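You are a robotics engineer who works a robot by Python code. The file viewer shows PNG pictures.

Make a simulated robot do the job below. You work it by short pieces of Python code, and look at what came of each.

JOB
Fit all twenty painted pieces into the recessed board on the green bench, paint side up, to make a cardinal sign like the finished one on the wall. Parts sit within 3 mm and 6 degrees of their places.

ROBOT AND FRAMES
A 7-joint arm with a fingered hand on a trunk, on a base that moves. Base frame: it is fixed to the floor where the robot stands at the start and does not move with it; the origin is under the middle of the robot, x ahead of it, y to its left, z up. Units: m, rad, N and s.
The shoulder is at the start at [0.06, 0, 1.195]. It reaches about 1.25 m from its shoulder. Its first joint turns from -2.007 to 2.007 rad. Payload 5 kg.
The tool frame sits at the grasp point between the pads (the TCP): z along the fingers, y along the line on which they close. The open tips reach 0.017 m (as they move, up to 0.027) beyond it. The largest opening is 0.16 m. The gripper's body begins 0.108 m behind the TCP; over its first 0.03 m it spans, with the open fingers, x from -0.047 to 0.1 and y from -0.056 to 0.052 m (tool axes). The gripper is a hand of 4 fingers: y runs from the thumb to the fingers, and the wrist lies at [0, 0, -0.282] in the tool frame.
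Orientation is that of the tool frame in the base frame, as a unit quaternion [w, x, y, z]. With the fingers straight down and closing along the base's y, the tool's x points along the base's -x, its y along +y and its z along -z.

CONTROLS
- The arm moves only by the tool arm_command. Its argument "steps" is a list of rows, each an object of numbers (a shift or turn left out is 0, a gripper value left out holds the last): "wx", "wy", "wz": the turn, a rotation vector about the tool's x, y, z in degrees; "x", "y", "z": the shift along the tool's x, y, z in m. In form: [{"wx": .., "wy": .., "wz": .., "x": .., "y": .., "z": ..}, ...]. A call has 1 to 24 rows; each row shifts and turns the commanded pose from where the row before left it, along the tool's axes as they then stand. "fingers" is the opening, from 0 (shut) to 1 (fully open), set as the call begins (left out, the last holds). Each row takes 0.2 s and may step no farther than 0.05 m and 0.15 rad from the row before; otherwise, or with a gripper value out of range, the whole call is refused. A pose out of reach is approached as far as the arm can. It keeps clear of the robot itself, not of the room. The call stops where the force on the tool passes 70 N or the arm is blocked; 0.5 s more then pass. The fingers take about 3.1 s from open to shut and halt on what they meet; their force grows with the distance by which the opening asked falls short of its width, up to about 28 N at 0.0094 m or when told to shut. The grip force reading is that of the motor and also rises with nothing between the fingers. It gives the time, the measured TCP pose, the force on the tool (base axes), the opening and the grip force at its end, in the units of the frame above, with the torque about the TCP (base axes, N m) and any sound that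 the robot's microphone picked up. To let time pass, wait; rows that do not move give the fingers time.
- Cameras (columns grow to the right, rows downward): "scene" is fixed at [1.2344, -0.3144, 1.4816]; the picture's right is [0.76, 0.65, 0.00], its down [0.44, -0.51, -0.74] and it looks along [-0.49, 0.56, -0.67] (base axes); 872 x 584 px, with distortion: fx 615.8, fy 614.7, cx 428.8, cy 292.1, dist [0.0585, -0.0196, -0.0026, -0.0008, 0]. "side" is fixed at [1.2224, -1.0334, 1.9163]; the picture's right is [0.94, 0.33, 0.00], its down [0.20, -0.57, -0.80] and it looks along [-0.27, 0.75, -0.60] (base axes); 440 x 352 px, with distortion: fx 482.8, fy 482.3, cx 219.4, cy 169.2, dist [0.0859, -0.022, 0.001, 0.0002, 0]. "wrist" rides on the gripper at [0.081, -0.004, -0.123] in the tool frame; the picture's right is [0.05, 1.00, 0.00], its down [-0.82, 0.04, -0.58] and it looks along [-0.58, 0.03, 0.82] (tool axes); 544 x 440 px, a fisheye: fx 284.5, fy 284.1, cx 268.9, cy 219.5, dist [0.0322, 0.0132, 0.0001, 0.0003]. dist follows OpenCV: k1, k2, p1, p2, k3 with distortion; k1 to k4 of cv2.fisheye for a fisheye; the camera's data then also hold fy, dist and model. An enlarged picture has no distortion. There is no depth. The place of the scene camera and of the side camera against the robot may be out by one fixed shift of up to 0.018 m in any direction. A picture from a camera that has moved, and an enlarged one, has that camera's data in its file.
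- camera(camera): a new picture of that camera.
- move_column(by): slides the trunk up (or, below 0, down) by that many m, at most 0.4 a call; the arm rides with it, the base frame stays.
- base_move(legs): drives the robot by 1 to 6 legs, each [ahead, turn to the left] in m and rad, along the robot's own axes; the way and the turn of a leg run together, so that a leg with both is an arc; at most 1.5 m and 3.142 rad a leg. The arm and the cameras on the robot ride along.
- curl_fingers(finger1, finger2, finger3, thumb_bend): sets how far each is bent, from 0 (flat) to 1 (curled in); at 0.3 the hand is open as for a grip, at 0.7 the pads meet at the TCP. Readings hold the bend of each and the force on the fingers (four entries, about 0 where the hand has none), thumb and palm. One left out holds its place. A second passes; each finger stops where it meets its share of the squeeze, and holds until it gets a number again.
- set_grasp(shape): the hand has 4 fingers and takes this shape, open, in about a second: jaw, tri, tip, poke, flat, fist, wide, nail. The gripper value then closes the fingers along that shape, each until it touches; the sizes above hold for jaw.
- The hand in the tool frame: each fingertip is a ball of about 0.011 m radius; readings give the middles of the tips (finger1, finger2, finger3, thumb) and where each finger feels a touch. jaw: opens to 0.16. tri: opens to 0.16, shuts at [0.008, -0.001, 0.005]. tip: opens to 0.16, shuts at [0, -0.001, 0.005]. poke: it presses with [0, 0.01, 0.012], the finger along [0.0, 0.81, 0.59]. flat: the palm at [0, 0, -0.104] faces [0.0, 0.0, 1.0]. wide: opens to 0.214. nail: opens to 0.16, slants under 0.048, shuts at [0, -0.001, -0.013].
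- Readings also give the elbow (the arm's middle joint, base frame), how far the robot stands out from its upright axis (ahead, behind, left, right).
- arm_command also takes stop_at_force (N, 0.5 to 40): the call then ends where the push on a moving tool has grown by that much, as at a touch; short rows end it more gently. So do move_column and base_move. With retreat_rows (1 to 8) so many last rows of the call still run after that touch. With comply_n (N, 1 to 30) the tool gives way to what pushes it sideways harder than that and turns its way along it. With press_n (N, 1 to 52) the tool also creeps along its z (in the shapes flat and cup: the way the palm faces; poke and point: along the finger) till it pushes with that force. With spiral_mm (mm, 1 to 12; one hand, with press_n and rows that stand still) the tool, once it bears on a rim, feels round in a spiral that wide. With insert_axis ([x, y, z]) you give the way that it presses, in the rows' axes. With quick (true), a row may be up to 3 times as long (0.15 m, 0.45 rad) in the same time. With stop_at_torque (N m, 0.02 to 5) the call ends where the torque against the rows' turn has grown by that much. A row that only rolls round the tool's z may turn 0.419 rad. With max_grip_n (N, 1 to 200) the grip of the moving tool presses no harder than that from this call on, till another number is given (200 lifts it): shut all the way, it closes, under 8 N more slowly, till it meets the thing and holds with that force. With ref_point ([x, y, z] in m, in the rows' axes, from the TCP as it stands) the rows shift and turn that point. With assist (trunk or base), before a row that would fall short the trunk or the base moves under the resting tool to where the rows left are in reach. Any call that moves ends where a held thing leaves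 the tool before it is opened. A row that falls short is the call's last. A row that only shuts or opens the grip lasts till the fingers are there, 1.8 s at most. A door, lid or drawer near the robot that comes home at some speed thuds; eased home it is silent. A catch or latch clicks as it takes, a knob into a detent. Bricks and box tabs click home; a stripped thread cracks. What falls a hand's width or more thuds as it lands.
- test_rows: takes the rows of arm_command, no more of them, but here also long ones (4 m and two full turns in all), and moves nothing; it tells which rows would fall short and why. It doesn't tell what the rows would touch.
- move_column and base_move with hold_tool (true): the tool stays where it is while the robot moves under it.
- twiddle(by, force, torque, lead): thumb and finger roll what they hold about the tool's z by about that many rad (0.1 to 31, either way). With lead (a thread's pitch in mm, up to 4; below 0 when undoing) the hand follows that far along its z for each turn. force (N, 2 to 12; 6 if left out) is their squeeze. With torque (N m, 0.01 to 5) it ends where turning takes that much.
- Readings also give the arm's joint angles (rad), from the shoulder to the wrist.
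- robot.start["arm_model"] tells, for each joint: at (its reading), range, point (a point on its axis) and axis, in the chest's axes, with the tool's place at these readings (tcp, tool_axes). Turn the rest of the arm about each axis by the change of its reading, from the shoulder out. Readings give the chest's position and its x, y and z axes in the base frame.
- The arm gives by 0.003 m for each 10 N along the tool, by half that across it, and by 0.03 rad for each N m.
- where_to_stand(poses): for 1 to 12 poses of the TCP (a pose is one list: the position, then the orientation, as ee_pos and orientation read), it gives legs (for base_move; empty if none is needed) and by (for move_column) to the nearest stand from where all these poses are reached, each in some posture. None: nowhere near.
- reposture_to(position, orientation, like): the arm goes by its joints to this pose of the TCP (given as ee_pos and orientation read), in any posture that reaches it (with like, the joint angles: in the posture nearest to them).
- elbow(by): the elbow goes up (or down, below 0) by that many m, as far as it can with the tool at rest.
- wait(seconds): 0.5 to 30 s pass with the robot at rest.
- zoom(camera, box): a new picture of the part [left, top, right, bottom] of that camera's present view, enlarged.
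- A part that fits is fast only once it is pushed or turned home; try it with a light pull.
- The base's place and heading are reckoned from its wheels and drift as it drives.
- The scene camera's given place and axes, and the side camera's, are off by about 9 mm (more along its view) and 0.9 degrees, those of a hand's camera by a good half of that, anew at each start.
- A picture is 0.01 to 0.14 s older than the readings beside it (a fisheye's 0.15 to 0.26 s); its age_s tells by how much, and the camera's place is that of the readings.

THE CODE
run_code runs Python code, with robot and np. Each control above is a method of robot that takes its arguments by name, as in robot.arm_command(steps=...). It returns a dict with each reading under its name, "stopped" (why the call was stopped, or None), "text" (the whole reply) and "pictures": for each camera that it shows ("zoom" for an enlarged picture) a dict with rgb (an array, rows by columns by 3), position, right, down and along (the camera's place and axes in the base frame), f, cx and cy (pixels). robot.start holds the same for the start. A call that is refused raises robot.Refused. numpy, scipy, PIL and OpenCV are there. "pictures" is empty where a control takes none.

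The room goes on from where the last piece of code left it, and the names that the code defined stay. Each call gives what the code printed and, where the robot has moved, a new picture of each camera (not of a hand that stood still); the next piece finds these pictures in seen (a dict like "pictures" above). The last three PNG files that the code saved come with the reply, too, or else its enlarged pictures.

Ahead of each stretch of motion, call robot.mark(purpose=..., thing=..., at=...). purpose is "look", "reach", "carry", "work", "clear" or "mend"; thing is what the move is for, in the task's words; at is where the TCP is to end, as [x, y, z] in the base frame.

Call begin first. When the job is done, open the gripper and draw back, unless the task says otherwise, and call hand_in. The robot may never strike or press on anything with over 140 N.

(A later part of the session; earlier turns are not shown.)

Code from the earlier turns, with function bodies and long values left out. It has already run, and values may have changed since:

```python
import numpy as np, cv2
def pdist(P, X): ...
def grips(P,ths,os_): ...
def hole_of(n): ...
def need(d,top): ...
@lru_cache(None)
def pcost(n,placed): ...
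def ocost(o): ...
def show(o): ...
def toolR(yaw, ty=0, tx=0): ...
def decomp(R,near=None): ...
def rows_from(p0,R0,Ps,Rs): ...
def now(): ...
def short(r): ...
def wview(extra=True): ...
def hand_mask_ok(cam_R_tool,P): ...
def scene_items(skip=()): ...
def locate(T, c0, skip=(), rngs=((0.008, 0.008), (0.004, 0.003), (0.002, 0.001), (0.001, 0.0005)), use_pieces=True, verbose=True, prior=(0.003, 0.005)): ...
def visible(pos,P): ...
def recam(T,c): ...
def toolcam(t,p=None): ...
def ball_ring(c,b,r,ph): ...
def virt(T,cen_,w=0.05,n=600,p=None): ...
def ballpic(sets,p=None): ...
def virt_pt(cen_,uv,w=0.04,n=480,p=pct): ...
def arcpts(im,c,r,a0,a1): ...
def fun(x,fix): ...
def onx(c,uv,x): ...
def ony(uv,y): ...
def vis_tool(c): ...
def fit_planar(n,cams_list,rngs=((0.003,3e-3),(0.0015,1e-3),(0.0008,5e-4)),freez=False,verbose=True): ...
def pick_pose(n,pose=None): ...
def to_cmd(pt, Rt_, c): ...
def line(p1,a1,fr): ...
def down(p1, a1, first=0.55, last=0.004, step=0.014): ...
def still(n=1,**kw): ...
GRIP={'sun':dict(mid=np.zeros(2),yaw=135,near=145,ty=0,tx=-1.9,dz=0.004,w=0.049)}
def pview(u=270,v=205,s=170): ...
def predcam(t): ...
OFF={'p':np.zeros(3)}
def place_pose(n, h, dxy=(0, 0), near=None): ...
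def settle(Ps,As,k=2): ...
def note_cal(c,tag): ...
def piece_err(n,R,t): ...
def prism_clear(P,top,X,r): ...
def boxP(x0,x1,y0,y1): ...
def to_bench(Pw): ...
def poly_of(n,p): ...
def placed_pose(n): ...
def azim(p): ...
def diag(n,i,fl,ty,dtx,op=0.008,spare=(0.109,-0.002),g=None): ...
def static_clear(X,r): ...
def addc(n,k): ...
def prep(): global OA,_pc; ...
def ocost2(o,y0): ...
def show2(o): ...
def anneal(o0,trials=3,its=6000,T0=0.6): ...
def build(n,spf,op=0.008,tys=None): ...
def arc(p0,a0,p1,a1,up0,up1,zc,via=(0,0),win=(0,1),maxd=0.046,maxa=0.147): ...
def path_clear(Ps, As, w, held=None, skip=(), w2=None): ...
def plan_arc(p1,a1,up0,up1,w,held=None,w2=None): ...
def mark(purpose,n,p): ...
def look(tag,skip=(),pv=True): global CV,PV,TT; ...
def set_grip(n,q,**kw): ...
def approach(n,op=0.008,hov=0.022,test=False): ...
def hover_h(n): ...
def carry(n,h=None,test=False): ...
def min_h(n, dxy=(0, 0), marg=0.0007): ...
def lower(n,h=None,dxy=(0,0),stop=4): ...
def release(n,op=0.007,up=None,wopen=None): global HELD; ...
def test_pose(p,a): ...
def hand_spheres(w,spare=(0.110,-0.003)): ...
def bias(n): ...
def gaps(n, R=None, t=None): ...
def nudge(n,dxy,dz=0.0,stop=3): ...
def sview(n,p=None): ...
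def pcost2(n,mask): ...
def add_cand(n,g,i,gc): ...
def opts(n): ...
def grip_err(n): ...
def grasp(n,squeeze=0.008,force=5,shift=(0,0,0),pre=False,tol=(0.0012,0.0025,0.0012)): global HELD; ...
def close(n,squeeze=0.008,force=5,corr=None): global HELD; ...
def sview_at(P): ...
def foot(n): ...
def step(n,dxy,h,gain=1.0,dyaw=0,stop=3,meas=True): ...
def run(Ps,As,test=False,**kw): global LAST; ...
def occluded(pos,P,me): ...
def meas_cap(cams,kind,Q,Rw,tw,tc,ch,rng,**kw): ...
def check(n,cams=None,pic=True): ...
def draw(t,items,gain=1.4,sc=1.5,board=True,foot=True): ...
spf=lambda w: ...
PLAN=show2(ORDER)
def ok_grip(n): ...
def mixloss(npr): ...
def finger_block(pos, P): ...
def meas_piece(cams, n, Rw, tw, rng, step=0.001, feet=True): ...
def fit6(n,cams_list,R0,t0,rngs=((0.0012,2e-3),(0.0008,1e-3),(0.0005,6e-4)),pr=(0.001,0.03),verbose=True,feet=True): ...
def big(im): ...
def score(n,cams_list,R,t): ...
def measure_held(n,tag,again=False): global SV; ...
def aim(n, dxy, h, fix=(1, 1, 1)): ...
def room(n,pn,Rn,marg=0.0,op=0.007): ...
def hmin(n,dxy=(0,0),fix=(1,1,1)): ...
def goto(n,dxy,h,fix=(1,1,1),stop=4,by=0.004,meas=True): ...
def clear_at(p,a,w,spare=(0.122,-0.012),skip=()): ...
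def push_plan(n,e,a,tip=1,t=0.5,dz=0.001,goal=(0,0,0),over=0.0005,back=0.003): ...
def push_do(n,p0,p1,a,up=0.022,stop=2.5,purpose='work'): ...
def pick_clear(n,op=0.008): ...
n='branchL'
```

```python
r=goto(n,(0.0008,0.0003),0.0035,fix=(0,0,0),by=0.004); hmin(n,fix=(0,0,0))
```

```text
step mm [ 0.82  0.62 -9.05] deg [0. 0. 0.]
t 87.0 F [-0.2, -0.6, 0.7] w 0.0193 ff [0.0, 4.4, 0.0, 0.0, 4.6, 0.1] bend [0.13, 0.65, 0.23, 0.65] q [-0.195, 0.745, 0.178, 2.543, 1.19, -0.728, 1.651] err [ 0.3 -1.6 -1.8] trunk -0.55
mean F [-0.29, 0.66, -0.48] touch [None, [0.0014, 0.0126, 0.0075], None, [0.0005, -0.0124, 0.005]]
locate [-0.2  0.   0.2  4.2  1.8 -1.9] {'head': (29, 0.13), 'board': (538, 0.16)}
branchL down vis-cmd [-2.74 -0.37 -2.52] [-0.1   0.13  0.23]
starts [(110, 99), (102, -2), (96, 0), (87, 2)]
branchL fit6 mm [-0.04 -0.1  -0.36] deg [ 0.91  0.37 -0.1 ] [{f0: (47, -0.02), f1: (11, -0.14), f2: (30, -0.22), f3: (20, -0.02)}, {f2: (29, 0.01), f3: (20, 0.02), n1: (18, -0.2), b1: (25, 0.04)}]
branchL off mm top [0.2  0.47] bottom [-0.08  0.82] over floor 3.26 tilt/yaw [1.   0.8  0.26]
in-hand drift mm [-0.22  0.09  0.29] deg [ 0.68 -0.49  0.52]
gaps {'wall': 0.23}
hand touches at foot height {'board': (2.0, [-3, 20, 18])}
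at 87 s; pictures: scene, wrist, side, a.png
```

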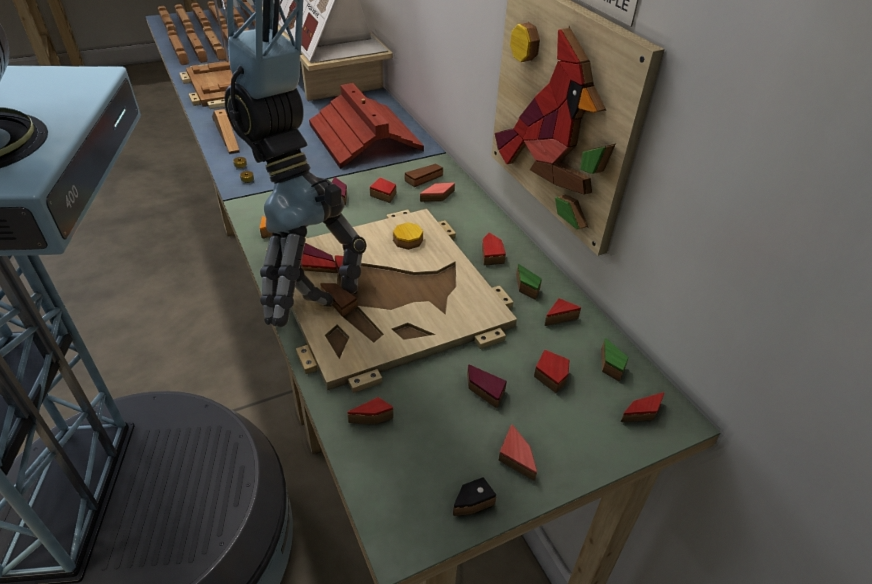

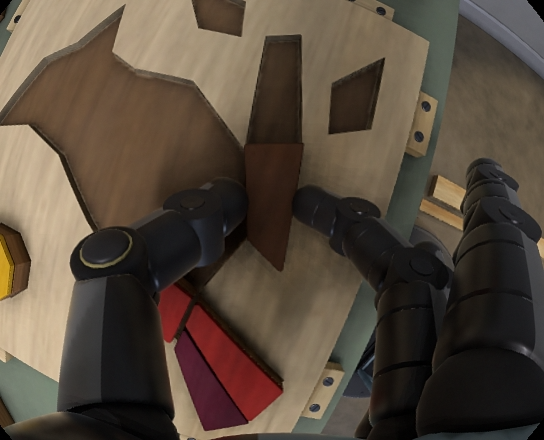

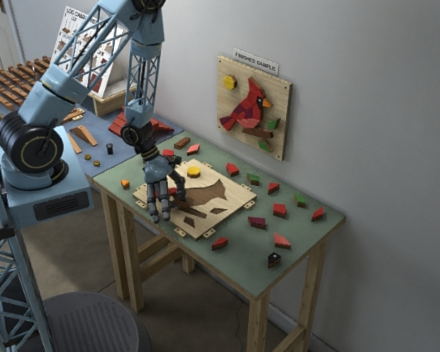

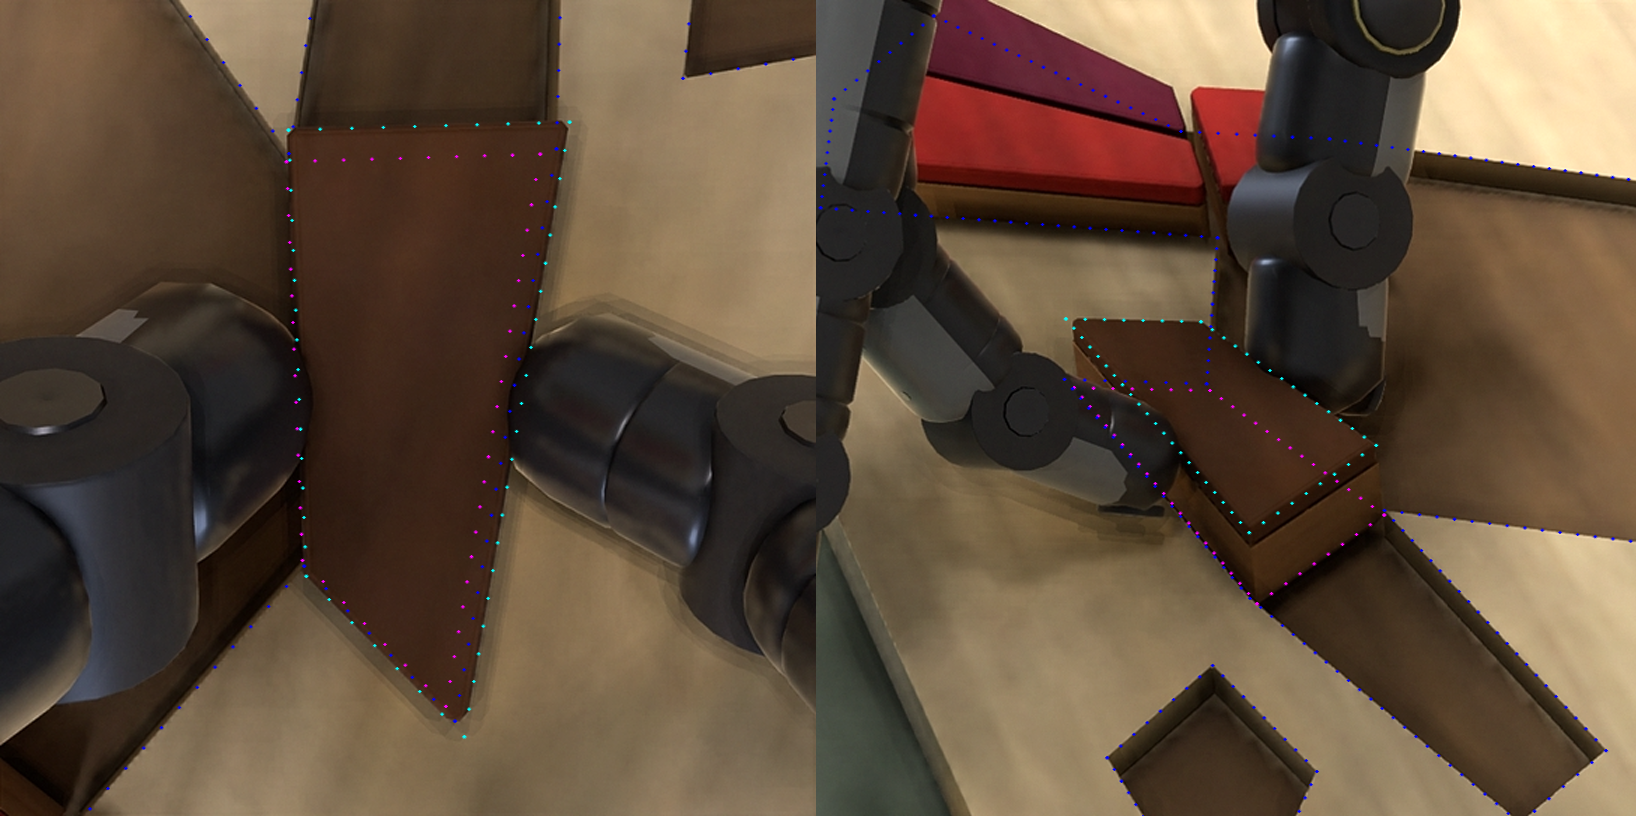

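```python
import inspect
import os
src=open('lib.py').read(); print(len(src), os.getcwd())
import re
idx=[(m.start(),m.group(1)) for m in re.finditer(r'^def (\w+)',src,re.M)]
print([(b,src[:a].count('\n')+1) for a,b in idx])
```

```text
56844 /workdir/runs/start0
[('camR', 5), ('proj', 8), ('ray', 22), ('onz', 39), ('tri', 42), ('q2R', 47), ('R2q', 48), ('save', 50), ('ortho', 52), ('adj', 68), ('setpose', 72), ('area', 74), ('ccw', 75), ('centroid', 76), ('normals', 78), ('offs', 80), ('R2', 82), ('pick_tile', 83), ('profile', 91), ('peak', 103), ('edge_res', 108), ('cap_samples', 115), ('cap_lines', 120), ('meas_cap', 126), ('Rz', 148), ('edge_res', 150), ('pdist', 155), ('grips', 163), ('toolR', 176), ('decomp', 180), ('rows_from', 185), ('arc', 191), ('now', 210), ('short', 211), ('wview', 214), ('hand_mask_ok', 217), ('scene_items', 219), ('locate', 222), ('visible', 242), ('recam', 250), ('vis_tool', 253), ('fit_planar', 255), ('pick_pose', 268), ('to_cmd', 272), ('line', 275), ('down', 277), ('still', 283), ('pview', 285), ('predcam', 287), ('fit6', 289), ('draw', 304), ('place_pose', 319), ('settle', 323), ('note_cal', 324), ('piece_err', 327), ('hand_spheres', 331), ('prism_clear', 345), ('boxP', 347), ('to_bench', 349), ('static_clear', 350), ('poly_of', 362), ('placed_pose', 363), ('hand_spheres', 365), ('static_clear', 379), ('hand_spheres', 394), ('static_clear', 408), ('hand_spheres', 423), ('static_clear', 437), ('arc', 452), ('path_clear', 464), ('plan_arc', 481), ('mark', 492), ('look', 493), ('set_grip', 497), ('approach', 499), ('grasp', 506), ('measure_held', 516), ('hover_h', 520), ('carry', 523), ('min_h', 528), ('lower', 538), ('check', 543), ('release', 548), ('hand_spheres', 556), ('bias', 575), ('gaps', 581), ('nudge', 591), ('grip_err', 596),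 ('grasp', 598), ('close', 608), ('sview_at', 618), ('measure_held', 619), ('foot', 628), ('step', 631), ('occluded', 639), ('meas_cap', 649), ('check', 654), ('draw', 663), ('hand_spheres', 678), ('mixloss', 697), ('finger_block', 702), ('meas_piece', 707), ('fit6', 738), ('measure_held', 757), ('score', 765), ('measure_held', 772), ('aim', 784), ('room', 790), ('hmin', 800), ('goto', 801), ('clear_at', 808), ('push_plan', 814), ('push_do', 820)]
at 87 s; pictures: none, as the robot has not moved
```

View /workdir/runs/start0/lib.py

```text
   145	    if kind=='black': good&=ins.max(1)<60
   146	    else: good&=ch_>{'red':0.15,'green':0.25,'yellow':0.27,'brown':0.05}[kind]
   147	    return E[good],K[good],r[good],P[good]
   148	def Rz(a): return Rot.from_rotvec([0,0,a]).as_matrix()
   149	
   150	def edge_res(pos,M,rays,A,B):
   151	    # angle (rad) between each measured ray and the plane through the camera and the line A-B
   152	    n=np.cross(A-pos,B-pos); n/=np.linalg.norm(n,axis=1,keepdims=True)
   153	    return ((rays@M)*n).sum(1)
   154	
   155	def pdist(P,X):
   156	    # distance from points X to polygon P (0 inside), and nearest point
   157	    X=np.atleast_2d(X); A=P[None]; e=(np.roll(P,-1,0)-P)[None]; t=np.clip(((X[:,None]-A)*e).sum(2)/(e*e).sum(2),0,1); C=A+t[...,None]*e
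   158	    d=np.linalg.norm(X[:,None]-C,axis=2); j=d.argmin(1); i=np.arange(len(X))
   159	    a=P[None]; b=np.roll(P,-1,0)[None]; x=X[:,None,0]; y=X[:,None,1]
   160	    cr=((a[...,1]>y)!=(b[...,1]>y))&(x<(b[...,0]-a[...,0])*(y-a[...,1])/(b[...,1]-a[...,1]+1e-15)+a[...,0]); ins=cr.sum(1)%2==1
   161	    return d[i,j]*np.where(ins,-1,1),C[i,j],j,t[i,j]
   162	RB=0.011
   163	def grips(P,ths,os_):
   164	    TH,O=[a.ravel() for a in np.meshgrid(ths,os_)]; u=np.stack([np.cos(TH),np.sin(TH)],1); c=O[:,None]*np.stack([-u[:,1],u[:,0]],1)
   165	    L=np.linalg.norm(np.roll(P,-1,0)-P,axis=1); out=[]
   166	    for sg in (1,-1):
   167	        lo=np.zeros(len(TH)); hi=lo+0.09
   168	        for i in range(18):
   169	            m=(lo+hi)/2; k=pdist(P,c+sg*m[:,None]*u)[0]<RB; lo=np.where(k,m,lo); hi=np.where(k,hi,m)
   170	        b=c+sg*lo[:,None]*u; d,C,j,t=pdist(P,b); out.append((b,C,j,np.minimum(t,1-t)*L[j]))
   171	    (b1,C1,j1,m1),(b2,C2,j2,m2)=out; l=C1-C2; l/=np.linalg.norm(l,axis=1,keepdims=True)+1e-12
   172	    a1=np.degrees(np.arccos(np.clip(((b1-C1)/RB*l).sum(1),-1,1))); a2=np.degrees(np.arccos(np.clip((-(b2-C2)/RB*l).sum(1),-1,1)))
   173	    return dict(th=TH,o=O,b1=b1,b2=b2,fa=np.maximum(a1,a2),m=np.minimum(m1,m2),m1=m1,m2=m2,j1=j1,j2=j2,com=np.abs(C1[:,0]*l[:,1]-C1[:,1]*l[:,0]),w=np.linalg.norm(b1-b2,axis=1)-2*RB)
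   174	
   175	from scipy.spatial.transform import Slerp
   176	def toolR(yaw,ty=0,tx=0):
   177	    # yaw: heading of the tool's y in the bench frame (deg); ty>0 leans the hand toward its camera side; tx>0 leans it toward the fingers' side
   178	    a=np.radians(yaw)+F[2]; y=np.array([np.cos(a),np.sin(a),0]); z=np.array([0,0,-1.]); R=np.stack([np.cross(y,z),y,z],1)
   179	    return R@Rot.from_rotvec([np.radians(tx),0,0]).as_matrix()@Rot.from_rotvec([0,-np.radians(ty),0]).as_matrix()
   180	def decomp(R,near=None):
   181	    y=R[:,1]; yaw=np.degrees(np.arctan2(y[1],y[0])-F[2])
   182	    if near is not None: yaw=near+(yaw-near+180)%360-180
   183	    tx=np.degrees(np.arcsin(-y[2])); M=toolR(yaw,0,tx).T@R; ty=-np.degrees(np.arctan2(M[0,2],M[0,0]))
   184	    return np.array([yaw,ty,tx])
   185	def rows_from(p0,R0,Ps,Rs):
   186	    rows=[]
   187	    for p,R in zip(Ps,Rs):
   188	        d=R0.T@(p-p0); w=np.degrees(Rot.from_matrix(R0.T@R).as_rotvec())
   189	        rows.append(dict(x=float(d[0]),y=float(d[1]),z=float(d[2]),wx=float(w[0]),wy=float(w[1]),wz=float(w[2]))); p0,R0=p,R
   190	    return rows
   191	def arc(p0,a0,p1,a1,up0,up1,zc=None,via=None,maxd=0.046,maxa=0.145,slow0=True,slow1=True):
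   192	    # straight up by up0, a rounded way over, straight down by up1; angles (yaw, ty, tx) change on the way over
   193	    p0=np.array(p0,float);p1=np.array(p1,float);a0=np.array(a0,float);a1=np.array(a1,float); ez=np.array([0,0,1.])
   194	    q0=p0+up0*ez; q1=p1+up1*ez; s=np.linspace(0,1,400)[:,None]
   195	    zt=max(q0[2],q1[2])+0.025 if zc is None else zc
   196	    c0=q0.copy(); c1=q1.copy(); c0[2]=zt if up0>0 else q0[2]; c1[2]=zt if up1>0 else q1[2]
   197	    if up0==0: c0=q0+(c1-q0)*0.4
   198	    if up1==0: c1=np.array([*(q1+(c0-q1)*0.15)[:2],max(zt,q1[2])])
   199	    if via is not None: c0=c0+via[0]; c1=c1+via[1]
   200	    P=(1-s)**3*q0+3*s*(1-s)**2*c0+3*s*s*(1-s)*c1+s**3*q1
   201	    h=np.clip(s,0,1); h=0.5*h+0.5*h*h*(3-2*h); A=a0+h*(a1-a0)
   202	    l=np.linspace(0,1,30)[:,None]
   203	    P=np.vstack([p0+l*(q0-p0),P,q1+l*(p1-q1)]); A=np.vstack([np.repeat([a0],30,0),A,np.repeat([a1],30,0)])
   204	    dl=np.linalg.norm(np.diff(P,axis=0),axis=1); da=np.radians(np.linalg.norm(np.diff(A,axis=0),axis=1))
   205	    S=np.concatenate([[0],np.cumsum(dl)])[:-1]; lim=np.full(len(dl),maxd)
   206	    if slow0: lim=np.minimum(lim,0.012+0.7*S)
   207	    if slow1: lim=np.minimum(lim,0.008+0.7*(dl.sum()-S))
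   208	    T=np.concatenate([[0],np.cumsum(np.maximum(dl/lim,da/maxa)+1e-9)]); n=int(np.ceil(T[-1])); t=np.linspace(0,T[-1],n+1)[1:]
   209	    return np.stack([np.interp(t,T,P[:,i]) for i in range(3)],1),np.stack([np.interp(t,T,A[:,i]) for i in range(3)],1)
   210	def now(): return np.array(LAST['ee_pos']),LASTR
   211	def short(r):
   212	    print('t',r['t'],'stop',r['stopped'],'ee',r['ee_pos'],'F',r['ft_force'],'w',r['grip_width'],'gf',r['gripper_force'],'ff',r['finger forces'],'tips',r['fingertips'][1],r['fingertips'][3],'q',r['joint angles'],'trunk',r['trunk travel left (down, up)'])
   213	
   214	def wview(extra=True):
   215	    T=[robot.zoom(camera='wrist',box=[x0,y0,x0+180,y0+150])['pictures']['zoom'] for y0 in (0,135) for x0 in (20,182,344)]
   216	    return T
   217	def hand_mask_ok(cam_R_tool,P):
   218	    return np.ones(len(P),bool)
   219	def scene_items(skip=()):
   220	    # pieces that stand still, with their poses
   221	    return [(n,capQ(n,DV,gb),*pose3(POSE[n],F,zbd)) for n in names if n not in skip and n not in HELD]
   222	def locate(T,c0,skip=(),rngs=((0.008,8e-3),(0.004,3e-3),(0.002,1e-3),(0.001,5e-4)),use_pieces=True,verbose=True,prior=(0.003,0.005)):
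   223	    # camera pose against the board's edges and the loose pieces
   224	    p=np.zeros(6); A2,B2=board_edges(holesD(DV,ga),rect(WH)); A=B2W(A2,zbd,F); B=B2W(B2,zbd,F)
   225	    items=[it for it in scene_items(skip) if it[0] not in PLACED] if use_pieces else []
   226	    for rng,sg in rngs:
   227	        c=adj(c0,p); cams=[setpose(t,c['position'],camR(c)) for t in T]
   228	        E,r_,P=meas_board(cams,A,B,rng,minc=15); k=visible(c['position'],P); E,r_=E[k],r_[k]
   229	        RA=[r_];AA=[A[E]];BB=[B[E]];lab=['board']*len(E)
   230	        for n,Q,Rw,t in items:
   231	            if np.linalg.norm(t-c['position'])>0.45: continue
   232	            E,K,r_,_=meas_cap(cams,KIND[n],Q,Rw,t,tc,ch,rng,step=0.003)
   233	            if len(E)<8: continue
   234	            a,b=cap_lines(Q,E,K,tc,ch); RA.append(r_); AA.append(a@Rw.T+t); BB.append(b@Rw.T+t); lab+=[n]*len(E)
   235	        RA,AA,BB=np.vstack(RA),np.vstack(AA),np.vstack(BB); lab=np.array(lab)
   236	        def fun(x):
   237	            c=adj(c0,x); return np.concatenate([edge_res(c['position'],camR(c),RA,AA,BB)/sg,x/np.array([prior[0]]*3+[prior[1]]*3)])
   238	        s=least_squares(fun,p,loss='cauchy',x_scale=0.001); p=s.x
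   239	    o=np.abs(fun(p)[:-6])*sg*1000
   240	    if verbose: print('locate',(p*1000).round(1),{str(l):(int((lab==l).sum()),round(float(np.median(o[lab==l])),2)) for l in set(lab)})
   241	    return adj(c0,p),(RA,AA,BB)
   242	def visible(pos,P):
   243	    ok=np.ones(len(P),bool)
   244	    if len(P)==0: return ok
   245	    for n in PLACED:
   246	        Q=offs(BODY[n],0.0015)@R2(POSE[n][2]).T+POSE[n][:2]; zt=zbd+POSE[n][3]
   247	        for z in np.linspace(zbd+0.002,zt,4):
   248	            X=P+(pos-P)*((z-P[:,2])/(pos[2]-P[:,2]))[:,None]; ok&=(pdist(Q,W2B(X,F))[0]>0)|(P[:,2]>z)
   249	    return ok
   250	def recam(T,c): return [setpose(t,c['position'],camR(c)) for t in T]
   251	
   252	MT=np.array([0,-0.0005,0.0051])
   253	def vis_tool(c):
   254	    R=camR(c).T@Mct; return c['position']-R@pct,R
   255	def fit_planar(n,cams_list,rngs=((0.003,3e-3),(0.0015,1e-3),(0.0008,5e-4)),freez=False,verbose=True):
   256	    Q=capQ(n,DV,gb); p=POSE[n].copy(); p0=p.copy()
   257	    for rng,sg in rngs:
   258	        Ms=[meas_cap(cams,KIND[n],Q,*pose3(p,F,zbd),tc,ch,rng) for cams in cams_list]
   259	        def fun(x):
   260	            Rw,t=pose3(x,F,zbd); out=[]
   261	            for cams,(E,K,r_,_) in zip(cams_list,Ms):
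   262	                if len(E)==0: continue
   263	                a,b=cap_lines(Q,E,K,tc,ch); out.append(edge_res(cams[0]['position'],camR(cams[0]),r_,a@Rw.T+t,b@Rw.T+t)/sg)
   264	            return np.concatenate(out+[(x-p0)/np.array([0.002,0.002,0.05,0.002 if freez else 0.00002])])
   265	        s=least_squares(fun,p,loss='cauchy',x_scale=[0.001,0.001,0.03,0.001]); p=s.x
   266	    if verbose: print(n,'moved mm',((p-p0)[[0,1,3]]*1000).round(2),'deg',round(np.degrees(p[2]-p0[2]),2),'edges',[np.bincount(m[0],minlength=len(Q)).tolist() for m in Ms],'res',round(np.median(np.abs(s.fun[:-4]))*sg*1000,2))
   267	    return p
   268	def pick_pose(n,pose=None):
   269	    g=GRIP[n]; p=POSE[n] if pose is None else pose
   270	    M=B2W(p[:2]+R2(p[2])@g['mid'],zbd+p[3]-g['dz'],F); yaw=g['yaw']+np.degrees(p[2]); yaw=g['near']+(yaw-g['near']+180)%360-180
   271	    a=np.array([yaw,g['ty'],g['tx']]); return M-toolR(*a)@MT,a
   272	def to_cmd(pt,Rt_,c):
   273	    # the command that brings the tool, as the camera c finds it now, to the pose pt,Rt_
   274	    pv,Rv=vis_tool(c); Rc=toolR(*CMD['a']); return CMD['p']+(pt-pv),decomp(Rt_@Rv.T@Rc,CMD['a'][0])
   275	def line(p1,a1,fr):
   276	    fr=np.array(fr,float)[:,None]; return CMD['p']+fr*(p1-CMD['p']),CMD['a']+fr*(np.array(a1)-CMD['a'])
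   277	def down(p1,a1,first=0.55,last=0.004,step=0.014):
   278	    # the sideways correction and the turn end early, the rest is straight down and eases in
   279	    d=CMD['p'][2]-p1[2]; zs=[0,last]
   280	    while zs[-1]<d: zs.append(zs[-1]+min(step,2*(zs[-1]-zs[-2])))
   281	    zs=np.array(zs); zs=zs*d/zs[-1]; h=zs[::-1][1:]; f=np.clip((d-h)/(d*first),0,1)[:,None]
   282	    P=CMD['p']+f*(p1-CMD['p']); P[:,2]=p1[2]+h; return P,CMD['a']+f*(np.array(a1)-CMD['a'])
   283	def still(n=1,**kw): return run(np.repeat([CMD['p']],n,0),np.repeat([CMD['a']],n,0),**kw)
   284	
   285	def pview(u=270,v=205,s=170):
   286	    return robot.zoom(camera='wrist',box=[int(u-s/2),int(v-s*0.4),int(u+s/2),int(v+s*0.4)])['pictures']['zoom']
   287	def predcam(t):
   288	    R=toolR(*CMD['a']); return setpose(t,CMD['p']+OFF['p']+R@pct,Mct@R.T)
   289	def fit6(n,cams_list,R0,t0,rngs=((0.002,3e-3),(0.001,1e-3),(0.0006,5e-4)),pr=(0.001,0.03),verbose=True):
   290	    Q=capQ(n,DV,gb); x=np.zeros(6)
   291	    def ps(x): return Rot.from_rotvec(x[3:]).as_matrix()@R0,t0+x[:3]
   292	    prv=np.array([pr[0]]*3+[pr[1]]*3) if len(pr)==2 else np.array(pr)
   293	    for rng,sg in rngs:
   294	        Ms=[meas_cap(cams,KIND[n],Q,*ps(x),tc,ch,rng,step=0.001) for cams in cams_list]
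   295	        def fun(x):
   296	            Rw,t=ps(x); out=[]
   297	            for cams,(E,K,r_,_) in zip(cams_list,Ms):
   298	                if len(E)==0: continue
   299	                a,b=cap_lines(Q,E,K,tc,ch); out.append(edge_res(cams[0]['position'],camR(cams[0]),r_,a@Rw.T+t,b@Rw.T+t)/sg)
   300	            return np.concatenate(out+[x/prv])
   301	        s=least_squares(fun,x,loss='cauchy',x_scale=[0.001]*3+[0.03]*3); x=s.x
   302	    if verbose: print(n,'fit6 mm',(x[:3]*1000).round(2),'deg',np.degrees(x[3:]).round(2),'edges',[np.bincount(m[0],minlength=len(Q)).tolist() for m in Ms],'res',round(np.median(np.abs(s.fun[:-6]))*sg*1000,2))
   303	    return ps(x)
   304	def draw(t,items,gain=1.4,sc=1.5,board=True):
   305	    im=cv2.resize(np.clip(t['rgb']*gain,0,255).astype(np.uint8),None,fx=sc,fy=sc,interpolation=cv2.INTER_CUBIC)
   306	    def dots(P,col,step=0.002):
   307	        for a,b in zip(P,np.roll(P,-1,0)):
   308	            k=max(2,int(np.linalg.norm(b-a)/step)); X=a+np.linspace(0,1,k)[:,None]*(b-a)
   309	            X=X[((X-t['position'])@t['along'])>0.02]
   310	            for q in proj(t,X):
   311	                if abs(q).max()<5000: cv2.circle(im,tuple(int(round(v)) for v in ((q+0.5)*sc-0.5)*8),8,col,-1,cv2.LINE_AA,3)
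   312	    for n,Rw,tw in items:
   313	        Q=capQ(n,DV,gb); dots(np.c_[Q,np.full(len(Q),-ch)]@Rw.T+tw,(0,255,255)); dots(np.c_[BODY[n],np.full(len(Q),-HH[n]+0.0016)]@Rw.T+tw,(255,0,255))
   314	    if board:
   315	        for P in holesD(DV,ga).values(): dots(B2W(P,zbd,F),(0,0,255))
   316	    return im
   317	
   318	DEPTH=0.0068
   319	def place_pose(n,h,dxy=(0,0),near=None):
   320	    # tool pose (vision world) that holds piece n over its place, its underside h above the recess floor
   321	    Rp=Rz(F[2]); tp=B2W(C0[n]+np.array(dxy),zbd-DEPTH+HH[n]+h,F); Rh,th=INH[n]
   322	    R=Rp@Rh.T; return tp-R@th,R
   323	def settle(Ps,As,k=2): return np.vstack([Ps]+[Ps[-1:]]*k),np.vstack([As]+[As[-1:]]*k)
   324	def note_cal(c,tag):
   325	    pv,Rv=vis_tool(c); CAL.append((tag,CMD['p'].copy(),CMD['a'].copy(),pv,Rv,np.array(LAST['ee_pos']))); OFF['p']=pv-CMD['p']
   326	    print(tag,'vis-cmd',((pv-CMD['p'])*1000).round(2),(decomp(Rv,CMD['a'][0])-CMD['a']).round(2))
   327	def piece_err(n,R,t):
   328	    d=W2B(t,F)-C0[n]; M=Rz(-F[2])@R; rv=np.degrees(Rot.from_matrix(M).as_rotvec()); b=t-R[:,2]*HH[n]
   329	    print(n,'off mm top',(d*1000).round(2),'bottom',((W2B(b,F)-C0[n])*1000).round(2),'over floor',round((b[2]-zbd+DEPTH)*1000,2),'tilt/yaw',rv.round(2))
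   330	
[827 lines total]
```

View /workdir/runs/start0/lib.py

```text
   436	    return np.array(S)
   437	def static_clear(X,r):
   438	    low=X[:,2]-r<0.08; Xl,rl=X[low],r[low]; c=np.full(len(X),1.0)
   439	    cl=Xl[:,2]-rl
   440	    if low.any():
   441	        dout=np.maximum(pdist(rect(WH),Xl[:,:2])[0],0); din=np.maximum(-np.min([pdist(P,Xl[:,:2])[0] for P in HOL.values()],0),0)
   442	        cl=np.minimum(cl,np.hypot(dout+din,np.maximum(Xl[:,2]-0.017,0))-rl); cl=np.minimum(cl,np.hypot(dout,np.maximum(Xl[:,2]-0.0102,0))-rl)
   443	        for P in CLEATS: cl=np.minimum(cl,prism_clear(P,0.015,Xl,rl))
   444	        cl=np.minimum(cl,prism_clear(boxP(-0.6,-0.356,0.048,0.27),0.025,Xl,rl)); cl=np.minimum(cl,prism_clear(boxP(-0.6,-0.375,0.048,0.27),0.05,Xl,rl)); cl=np.minimum(cl,prism_clear(boxP(-0.6,-0.395,0.048,0.27),0.09,Xl,rl)); cl=np.minimum(cl,prism_clear(boxP(-0.6,-0.378,-0.15,0.048),0.05,Xl,rl)); c[low]=cl
   445	    w=0.297-X[:,1]-r; k=X[:,1]+r>0.22
   446	    if k.any():
   447	        Xs=np.c_[X[k,0],X[k,2]-0.2465,0.28-X[k,1]]; ws=prism_clear(rect(WH),0.001,Xs,r[k])
   448	        for P,h in ((HOL['bird'],0.018),(HOL['sun'],0.021),(HOL['leafD'],0.021),(HOL['leafU'],0.021)): ws=np.minimum(ws,prism_clear(P,h,Xs,r[k]))
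   449	        w[k]=np.minimum(w[k],ws)
   450	    return c,np.minimum(w,np.where(k,1,0.26-X[:,1]-r))
   451	
   452	def arc(p0,a0,p1,a1,up0,up1,zc,via=(0,0),win=(0,1),maxd=0.046,maxa=0.147):
   453	    p0=np.array(p0,float);p1=np.array(p1,float);a0=np.array(a0,float);a1=np.array(a1,float); ez=np.array([0,0,1.])
   454	    q0=p0+up0*ez; q1=p1+up1*ez; s=np.linspace(0,1,400)[:,None]; eY=Rz(F[2])[:,1]
   455	    c0=q0+0.08*(q1-q0)-via[0]*eY; c1=q1+0.05*(q0-q1)-via[1]*eY; c0[2]=max(zc,q0[2]); c1[2]=max(zc,q1[2])
   456	    P=(1-s)**3*q0+3*s*(1-s)**2*c0+3*s*s*(1-s)*c1+s**3*q1
   457	    h=np.clip((s-win[0])/(win[1]-win[0]),0,1); h=0.6*h+0.4*h*h*(3-2*h); A=a0+h*(a1-a0)
   458	    l=np.linspace(0,1,30)[:,None]
   459	    P=np.vstack([p0+l*(q0-p0),P,q1+l*(p1-q1)]); A=np.vstack([np.repeat([a0],30,0),A,np.repeat([a1],30,0)])
   460	    dl=np.linalg.norm(np.diff(P,axis=0),axis=1); Rs=Rot.from_matrix([toolR(*a) for a in A]); da=(Rs[:-1].inv()*Rs[1:]).magnitude()
   461	    S=np.concatenate([[0],np.cumsum(dl)])[:-1]; lim=np.minimum(np.minimum(maxd,0.010+0.7*S),0.004+0.6*(dl.sum()-S))
   462	    T=np.concatenate([[0],np.cumsum(np.maximum(dl/lim,da/maxa)+1e-9)]); n=int(np.ceil(T[-1])); t=np.linspace(0,T[-1],n+1)[1:]
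   463	    return np.stack([np.interp(t,T,P[:,i]) for i in range(3)],1),np.stack([np.interp(t,T,A[:,i]) for i in range(3)],1)
   464	def path_clear(Ps,As,w,held=None,skip=(),w2=None):
   465	    # least clearance of hand (and held piece) from pieces, board and wall on the way
   466	    P=np.vstack([CMD['p'],Ps]); A=np.vstack([CMD['a'],As]); t=np.linspace(0,len(P)-1,2*len(P)-1); i=np.arange(len(P))
   467	    P=np.stack([np.interp(t,i,P[:,k]) for k in range(3)],1)+OFF['p']; A=np.stack([np.interp(t,i,A[:,k]) for k in range(3)],1)
   468	    S=hand_spheres(w)
   469	    if w2: S=np.vstack([S,hand_spheres(w2)[:24]])
   470	    if held:
   471	        Rh,th=INH[held]; B=BODY[held]; B=np.vstack([B,(B+np.roll(B,1,0))/2]); S=np.vstack([S,np.c_[np.c_[B,np.full(len(B),-HH[held])]@Rh.T+th,np.zeros(len(B))]])
   472	    lo=[];wl=[]
   473	    for p,a in zip(P,A):
   474	        X=to_bench(p+S[:,:3]@toolR(*a).T); c,cw=static_clear(X,S[:,3]); k=X[:,2]-S[:,3]<0.06; m=c.min()
   475	        if k.any():
   476	            for n in names:
   477	                if n!=held and n not in skip and np.linalg.norm(X[k,:2]-POSE[n][:2],axis=1).min()<0.08: m=min(m,prism_clear(poly_of(n,POSE[n]),POSE[n][3]+0.017,X[k],S[k,3]).min())
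   478	        lo.append(m); wl.append(cw.min())
   479	    far=(np.linalg.norm((P-P[0])[:,:2],axis=1)>0.003)&(np.linalg.norm((P-P[-1])[:,:2],axis=1)>0.003)
   480	    return (np.array(lo)[far].min() if far.any() else 1),np.min(wl),min(wl[0],wl[-1])
   481	def plan_arc(p1,a1,up0,up1,w,held=None,w2=None):
   482	    d=np.linalg.norm((p1-CMD['p'])[:2]); zc=max(CMD['p'][2]+up0,p1[2]+up1)+min(0.035,0.012+0.08*d); best=None
   483	    for dz in (0,0.02):
   484	        for via,win in [((0,0),(0,1)),((0.05,0),(0.15,1)),((0,0.05),(0,0.85)),((0.1,0),(0.25,1)),((0,0.1),(0,0.75)),((0.08,0.08),(0.2,0.8)),((0.16,0),(0.3,1)),((0,0.16),(0,0.7))]:
   485	            Ps,As=arc(CMD['p'],CMD['a'],p1,a1,up0,up1,zc+dz,via,win); lo,wl,we=path_clear(Ps,As,w,held,w2=w2)
   486	            sc=min(lo-0.005,wl-min(0.02,we-0.002))
   487	            if best is None or sc>best[0]: best=(sc,Ps,As,lo,wl,via,dz)
   488	            if sc>=0: break
   489	        if best[0]>=0: break
   490	    print('path rows',len(best[1]),'clear low %.1f wall %.1f'%(best[3]*1000,best[4]*1000),best[5:]); assert best[0]>-0.003
   491	    return best[1],best[2]
   492	def mark(purpose,n,p): robot.mark(purpose=purpose,thing=LABEL[n],at=[round(float(v),4) for v in p])
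   493	def look(tag,skip=(),pv=True):
   494	    global TT,PV,CV
   495	    TT=wview(); PV=pview() if pv else None
   496	    CV,_=locate(TT+([PV] if pv else []),predcam(TT[0]),skip=skip); note_cal(CV,tag); return CV
   497	def set_grip(n,q,**kw):
   498	    GRIP[n]=dict(q,near=q['ypick']); GRIP[n].update(kw)
   499	def approach(n,op=0.008,hov=0.022,test=False):
   500	    g=GRIP[n]; pt,at=pick_pose(n); p1=pt-OFF['p']+[0,0,hov]
   501	    Ps,As=plan_arc(p1,at,0,0.008,g['w']+op,w2=LAST['grip_width'])
   502	    if test: return run(Ps,As,test=True)
   503	    mark('reach',n,pt-OFF['p']); run(*settle(Ps,As),fingers=(g['w']+op)/0.16)
   504	    look(n+' hover',skip=(n,)); POSE[n]=fit_planar(n,[recam([PV]+TT,CV)])
   505	    save(draw(recam([PV],CV)[0],[(n,*pose3(POSE[n],F,zbd))],sc=1.5),'a.png')
   506	def grasp(n,squeeze=0.008,force=6,shift=(0,0,0)):
   507	    global HELD
   508	    g=GRIP[n]; pt,at=pick_pose(n); pt=pt+toolR(at[0])@np.array(shift); p1,a1=to_cmd(pt,toolR(*at),CV); print('step mm',((p1-CMD['p'])*1000).round(1))
   509	    r=run(*down(p1,a1,first=0.35,last=0.003,step=0.007),stop_at_force=5)
   510	    if r['stopped']: return False
   511	    r=still(2,fingers=(g['w']-squeeze)/0.16,max_grip_n=force); print('bend',r['bend'],r['fingertips'],r.get('touch'))
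   512	    look(n+' grip',skip=(n,)); cams=[recam([PV]+TT,CV)]; POSE[n]=fit_planar(n,cams,rngs=((0.005,5e-3),(0.003,3e-3),(0.0015,1e-3),(0.0008,5e-4))); pv,Rv=vis_tool(CV)
   513	    Rp,tp=fit6(n,cams,*pose3(POSE[n],F,zbd),pr=(0.003,0.003,0.001,0.004,0.004,0.1)); INH[n]=(Rv.T@Rp,Rv.T@(tp-pv)); HELD=[n]
   514	    tips=np.array(r['fingertips']); B=(pv+tips[[1,3]]@Rv.T-tp)@Rp; print('balls in piece frame mm',(B*1000).round(1))
   515	    save(draw(recam([PV],CV)[0],[(n,Rp,tp)],sc=1.5),'a.png'); return True
   516	def measure_held(n,tag):
   517	    look(n+' '+tag); pv,Rv=vis_tool(CV)
   518	    Rp,tp=fit6(n,[recam([PV]+TT,CV)],Rv@INH[n][0],pv+Rv@INH[n][1],pr=(0.0005,0.01)); piece_err(n,Rp,tp); INH[n]=(Rv.T@Rp,Rv.T@(tp-pv))
   519	    save(draw(recam([PV],CV)[0],[(n,Rp,tp)]+[(m,*pose3(POSE[m],F,zbd)) for m in PLACED if np.linalg.norm(C0[m]-C0[n])<0.07],sc=1.5),'a.png')
   520	def hover_h(n):
   521	    tops=[HH[m] for m in PLACED if pdist(PLACE[m],PLACE[n])[0].min()<0.004 or pdist(PLACE[n],PLACE[m])[0].min()<0.004]
   522	    return max(tops+[DEPTH])+0.006
   523	def carry(n,h=None,test=False):
   524	    g=GRIP[n]; h=h or hover_h(n); pt,Rt_=place_pose(n,h); p1=pt-OFF['p']; a1=decomp(Rt_,g['yplace'])
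   525	    Ps,As=plan_arc(p1,a1,0.03,max(0.006,0.032-h),g['w'],held=n)
   526	    if test: return run(Ps,As,test=True)
   527	    mark('carry',n,p1-[0,0,h]); r=run(*settle(Ps,As)); measure_held(n,'over')
   528	def min_h(n,dxy=(0,0),marg=0.0007):
   529	    # how high the piece must stay so that the fingers, also when opened, touch nothing
   530	    pt,Rt_=place_pose(n,0,dxy); w=LAST['grip_width']+0.002; tips=np.array(LAST['fingertips']); sp=tuple(tips[[0,2]].mean(0)[1:])
   531	    S=np.vstack([hand_spheres(w,sp),hand_spheres(w+0.007)[:24]]); X=to_bench(pt+S[:,:3]@Rt_.T); k=X[:,2]<0.07; X,r=X[k],S[k,3]+marg; out={}
   532	    def lift(d,top): d=np.maximum(d,0); return float(np.max(np.where(d<r,top+np.sqrt(np.maximum(r*r-d*d,0))-X[:,2],-1)))
   533	    out['board']=lift(np.maximum(pdist(rect(WH),X[:,:2])[0],0)+np.maximum(-np.min([pdist(P,X[:,:2])[0] for P in HOL.values()],0),0),0.017)
   534	    out['cleat']=max(lift(pdist(P,X[:,:2])[0],0.015) for P in CLEATS)
   535	    for m in names:
   536	        if m!=n: out[m]=lift(pdist(poly_of(m,POSE[m]),X[:,:2])[0],POSE[m][3]+0.017)
   537	    print('lift needed',{k:round(v*1000,1) for k,v in out.items() if v>-0.001}); return max(0,max(out.values()))
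   538	def lower(n,h=None,dxy=(0,0),stop=4):
   539	    hm=min_h(n,dxy); h=hm if h is None else h
   540	    pt,Rt_=place_pose(n,h,dxy); p1,a1=to_cmd(pt,Rt_,CV); print('step mm',((p1-CMD['p'])*1000).round(2),'deg',(a1-CMD['a']).round(2))
   541	    d=CMD['p'][2]-p1[2]; r=run(*settle(*down(p1,a1,first=min(0.9,0.004/max(d,1e-4)),last=0.002,step=0.004)),stop_at_force=stop); print('mean F',r.get('mean force'))
   542	    measure_held(n,'down'); return r
   543	def check(n,also=()):
   544	    cams=[recam([PV]+TT,CV)]; R0,t0=pose3(placed_pose(n),F,zbd)
   545	    Rp,tp=fit6(n,cams,R0,t0,rngs=((0.003,3e-3),(0.0015,1e-3),(0.0008,5e-4)),pr=(0.002,0.03),verbose=True); piece_err(n,Rp,tp)
   546	    POSE[n]=placed_pose(n); POSE[n]=fit_planar(n,cams,rngs=((0.0012,1e-3),(0.0007,5e-4)))
   547	    save(draw(recam([PV],CV)[0],[(m,*pose3(POSE[m],F,zbd)) for m in PLACED if np.linalg.norm(C0[m]-C0[n])<0.07],sc=1.5),'a.png')
   548	def release(n,op=0.007,up=None,wopen=None):
   549	    global HELD
   550	    w=wopen or (GRIP[n]['w']+op); pv,Rv=vis_tool(CV); zb=(pv+Rv@MT)[2]-0.0135-0.0005*abs(CMD['a'][2])
   551	    top=zbd-DEPTH+max([HH[m] for m in PLACED+[n]]); up=up or max(top+0.006-zb,0.008)
   552	    k=max(2,int(np.ceil(up/0.009))); zs=np.r_[0,(np.arange(1,k+1)/k)**1.4*up]
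   553	    mark('clear',n,CMD['p']+[0,0,up]); r=run(*settle(CMD['p']+zs[:,None]*[0,0,1.],np.repeat([CMD['a']],len(zs),0),1),fingers=w/0.16)
   554	    HELD=[]; PLACED.append(n); POSE[n]=placed_pose(n); look(n+' up'); check(n)
   555	
   556	def hand_spheres(w,spare=(0.110,-0.003)):
   557	    S=[]
   558	    def chain(pts,x=0):
   559	        for j,((y0,z0,r0),(y1,z1,r1)) in enumerate(zip(pts[:-1],pts[1:])):
   560	            for t in np.linspace(0,1,4)[(1 if j else 0):]: S.append((x,y0+t*(y1-y0),z0+t*(z1-z0),r0+t*(r1-r0)))
[827 lines total]
```

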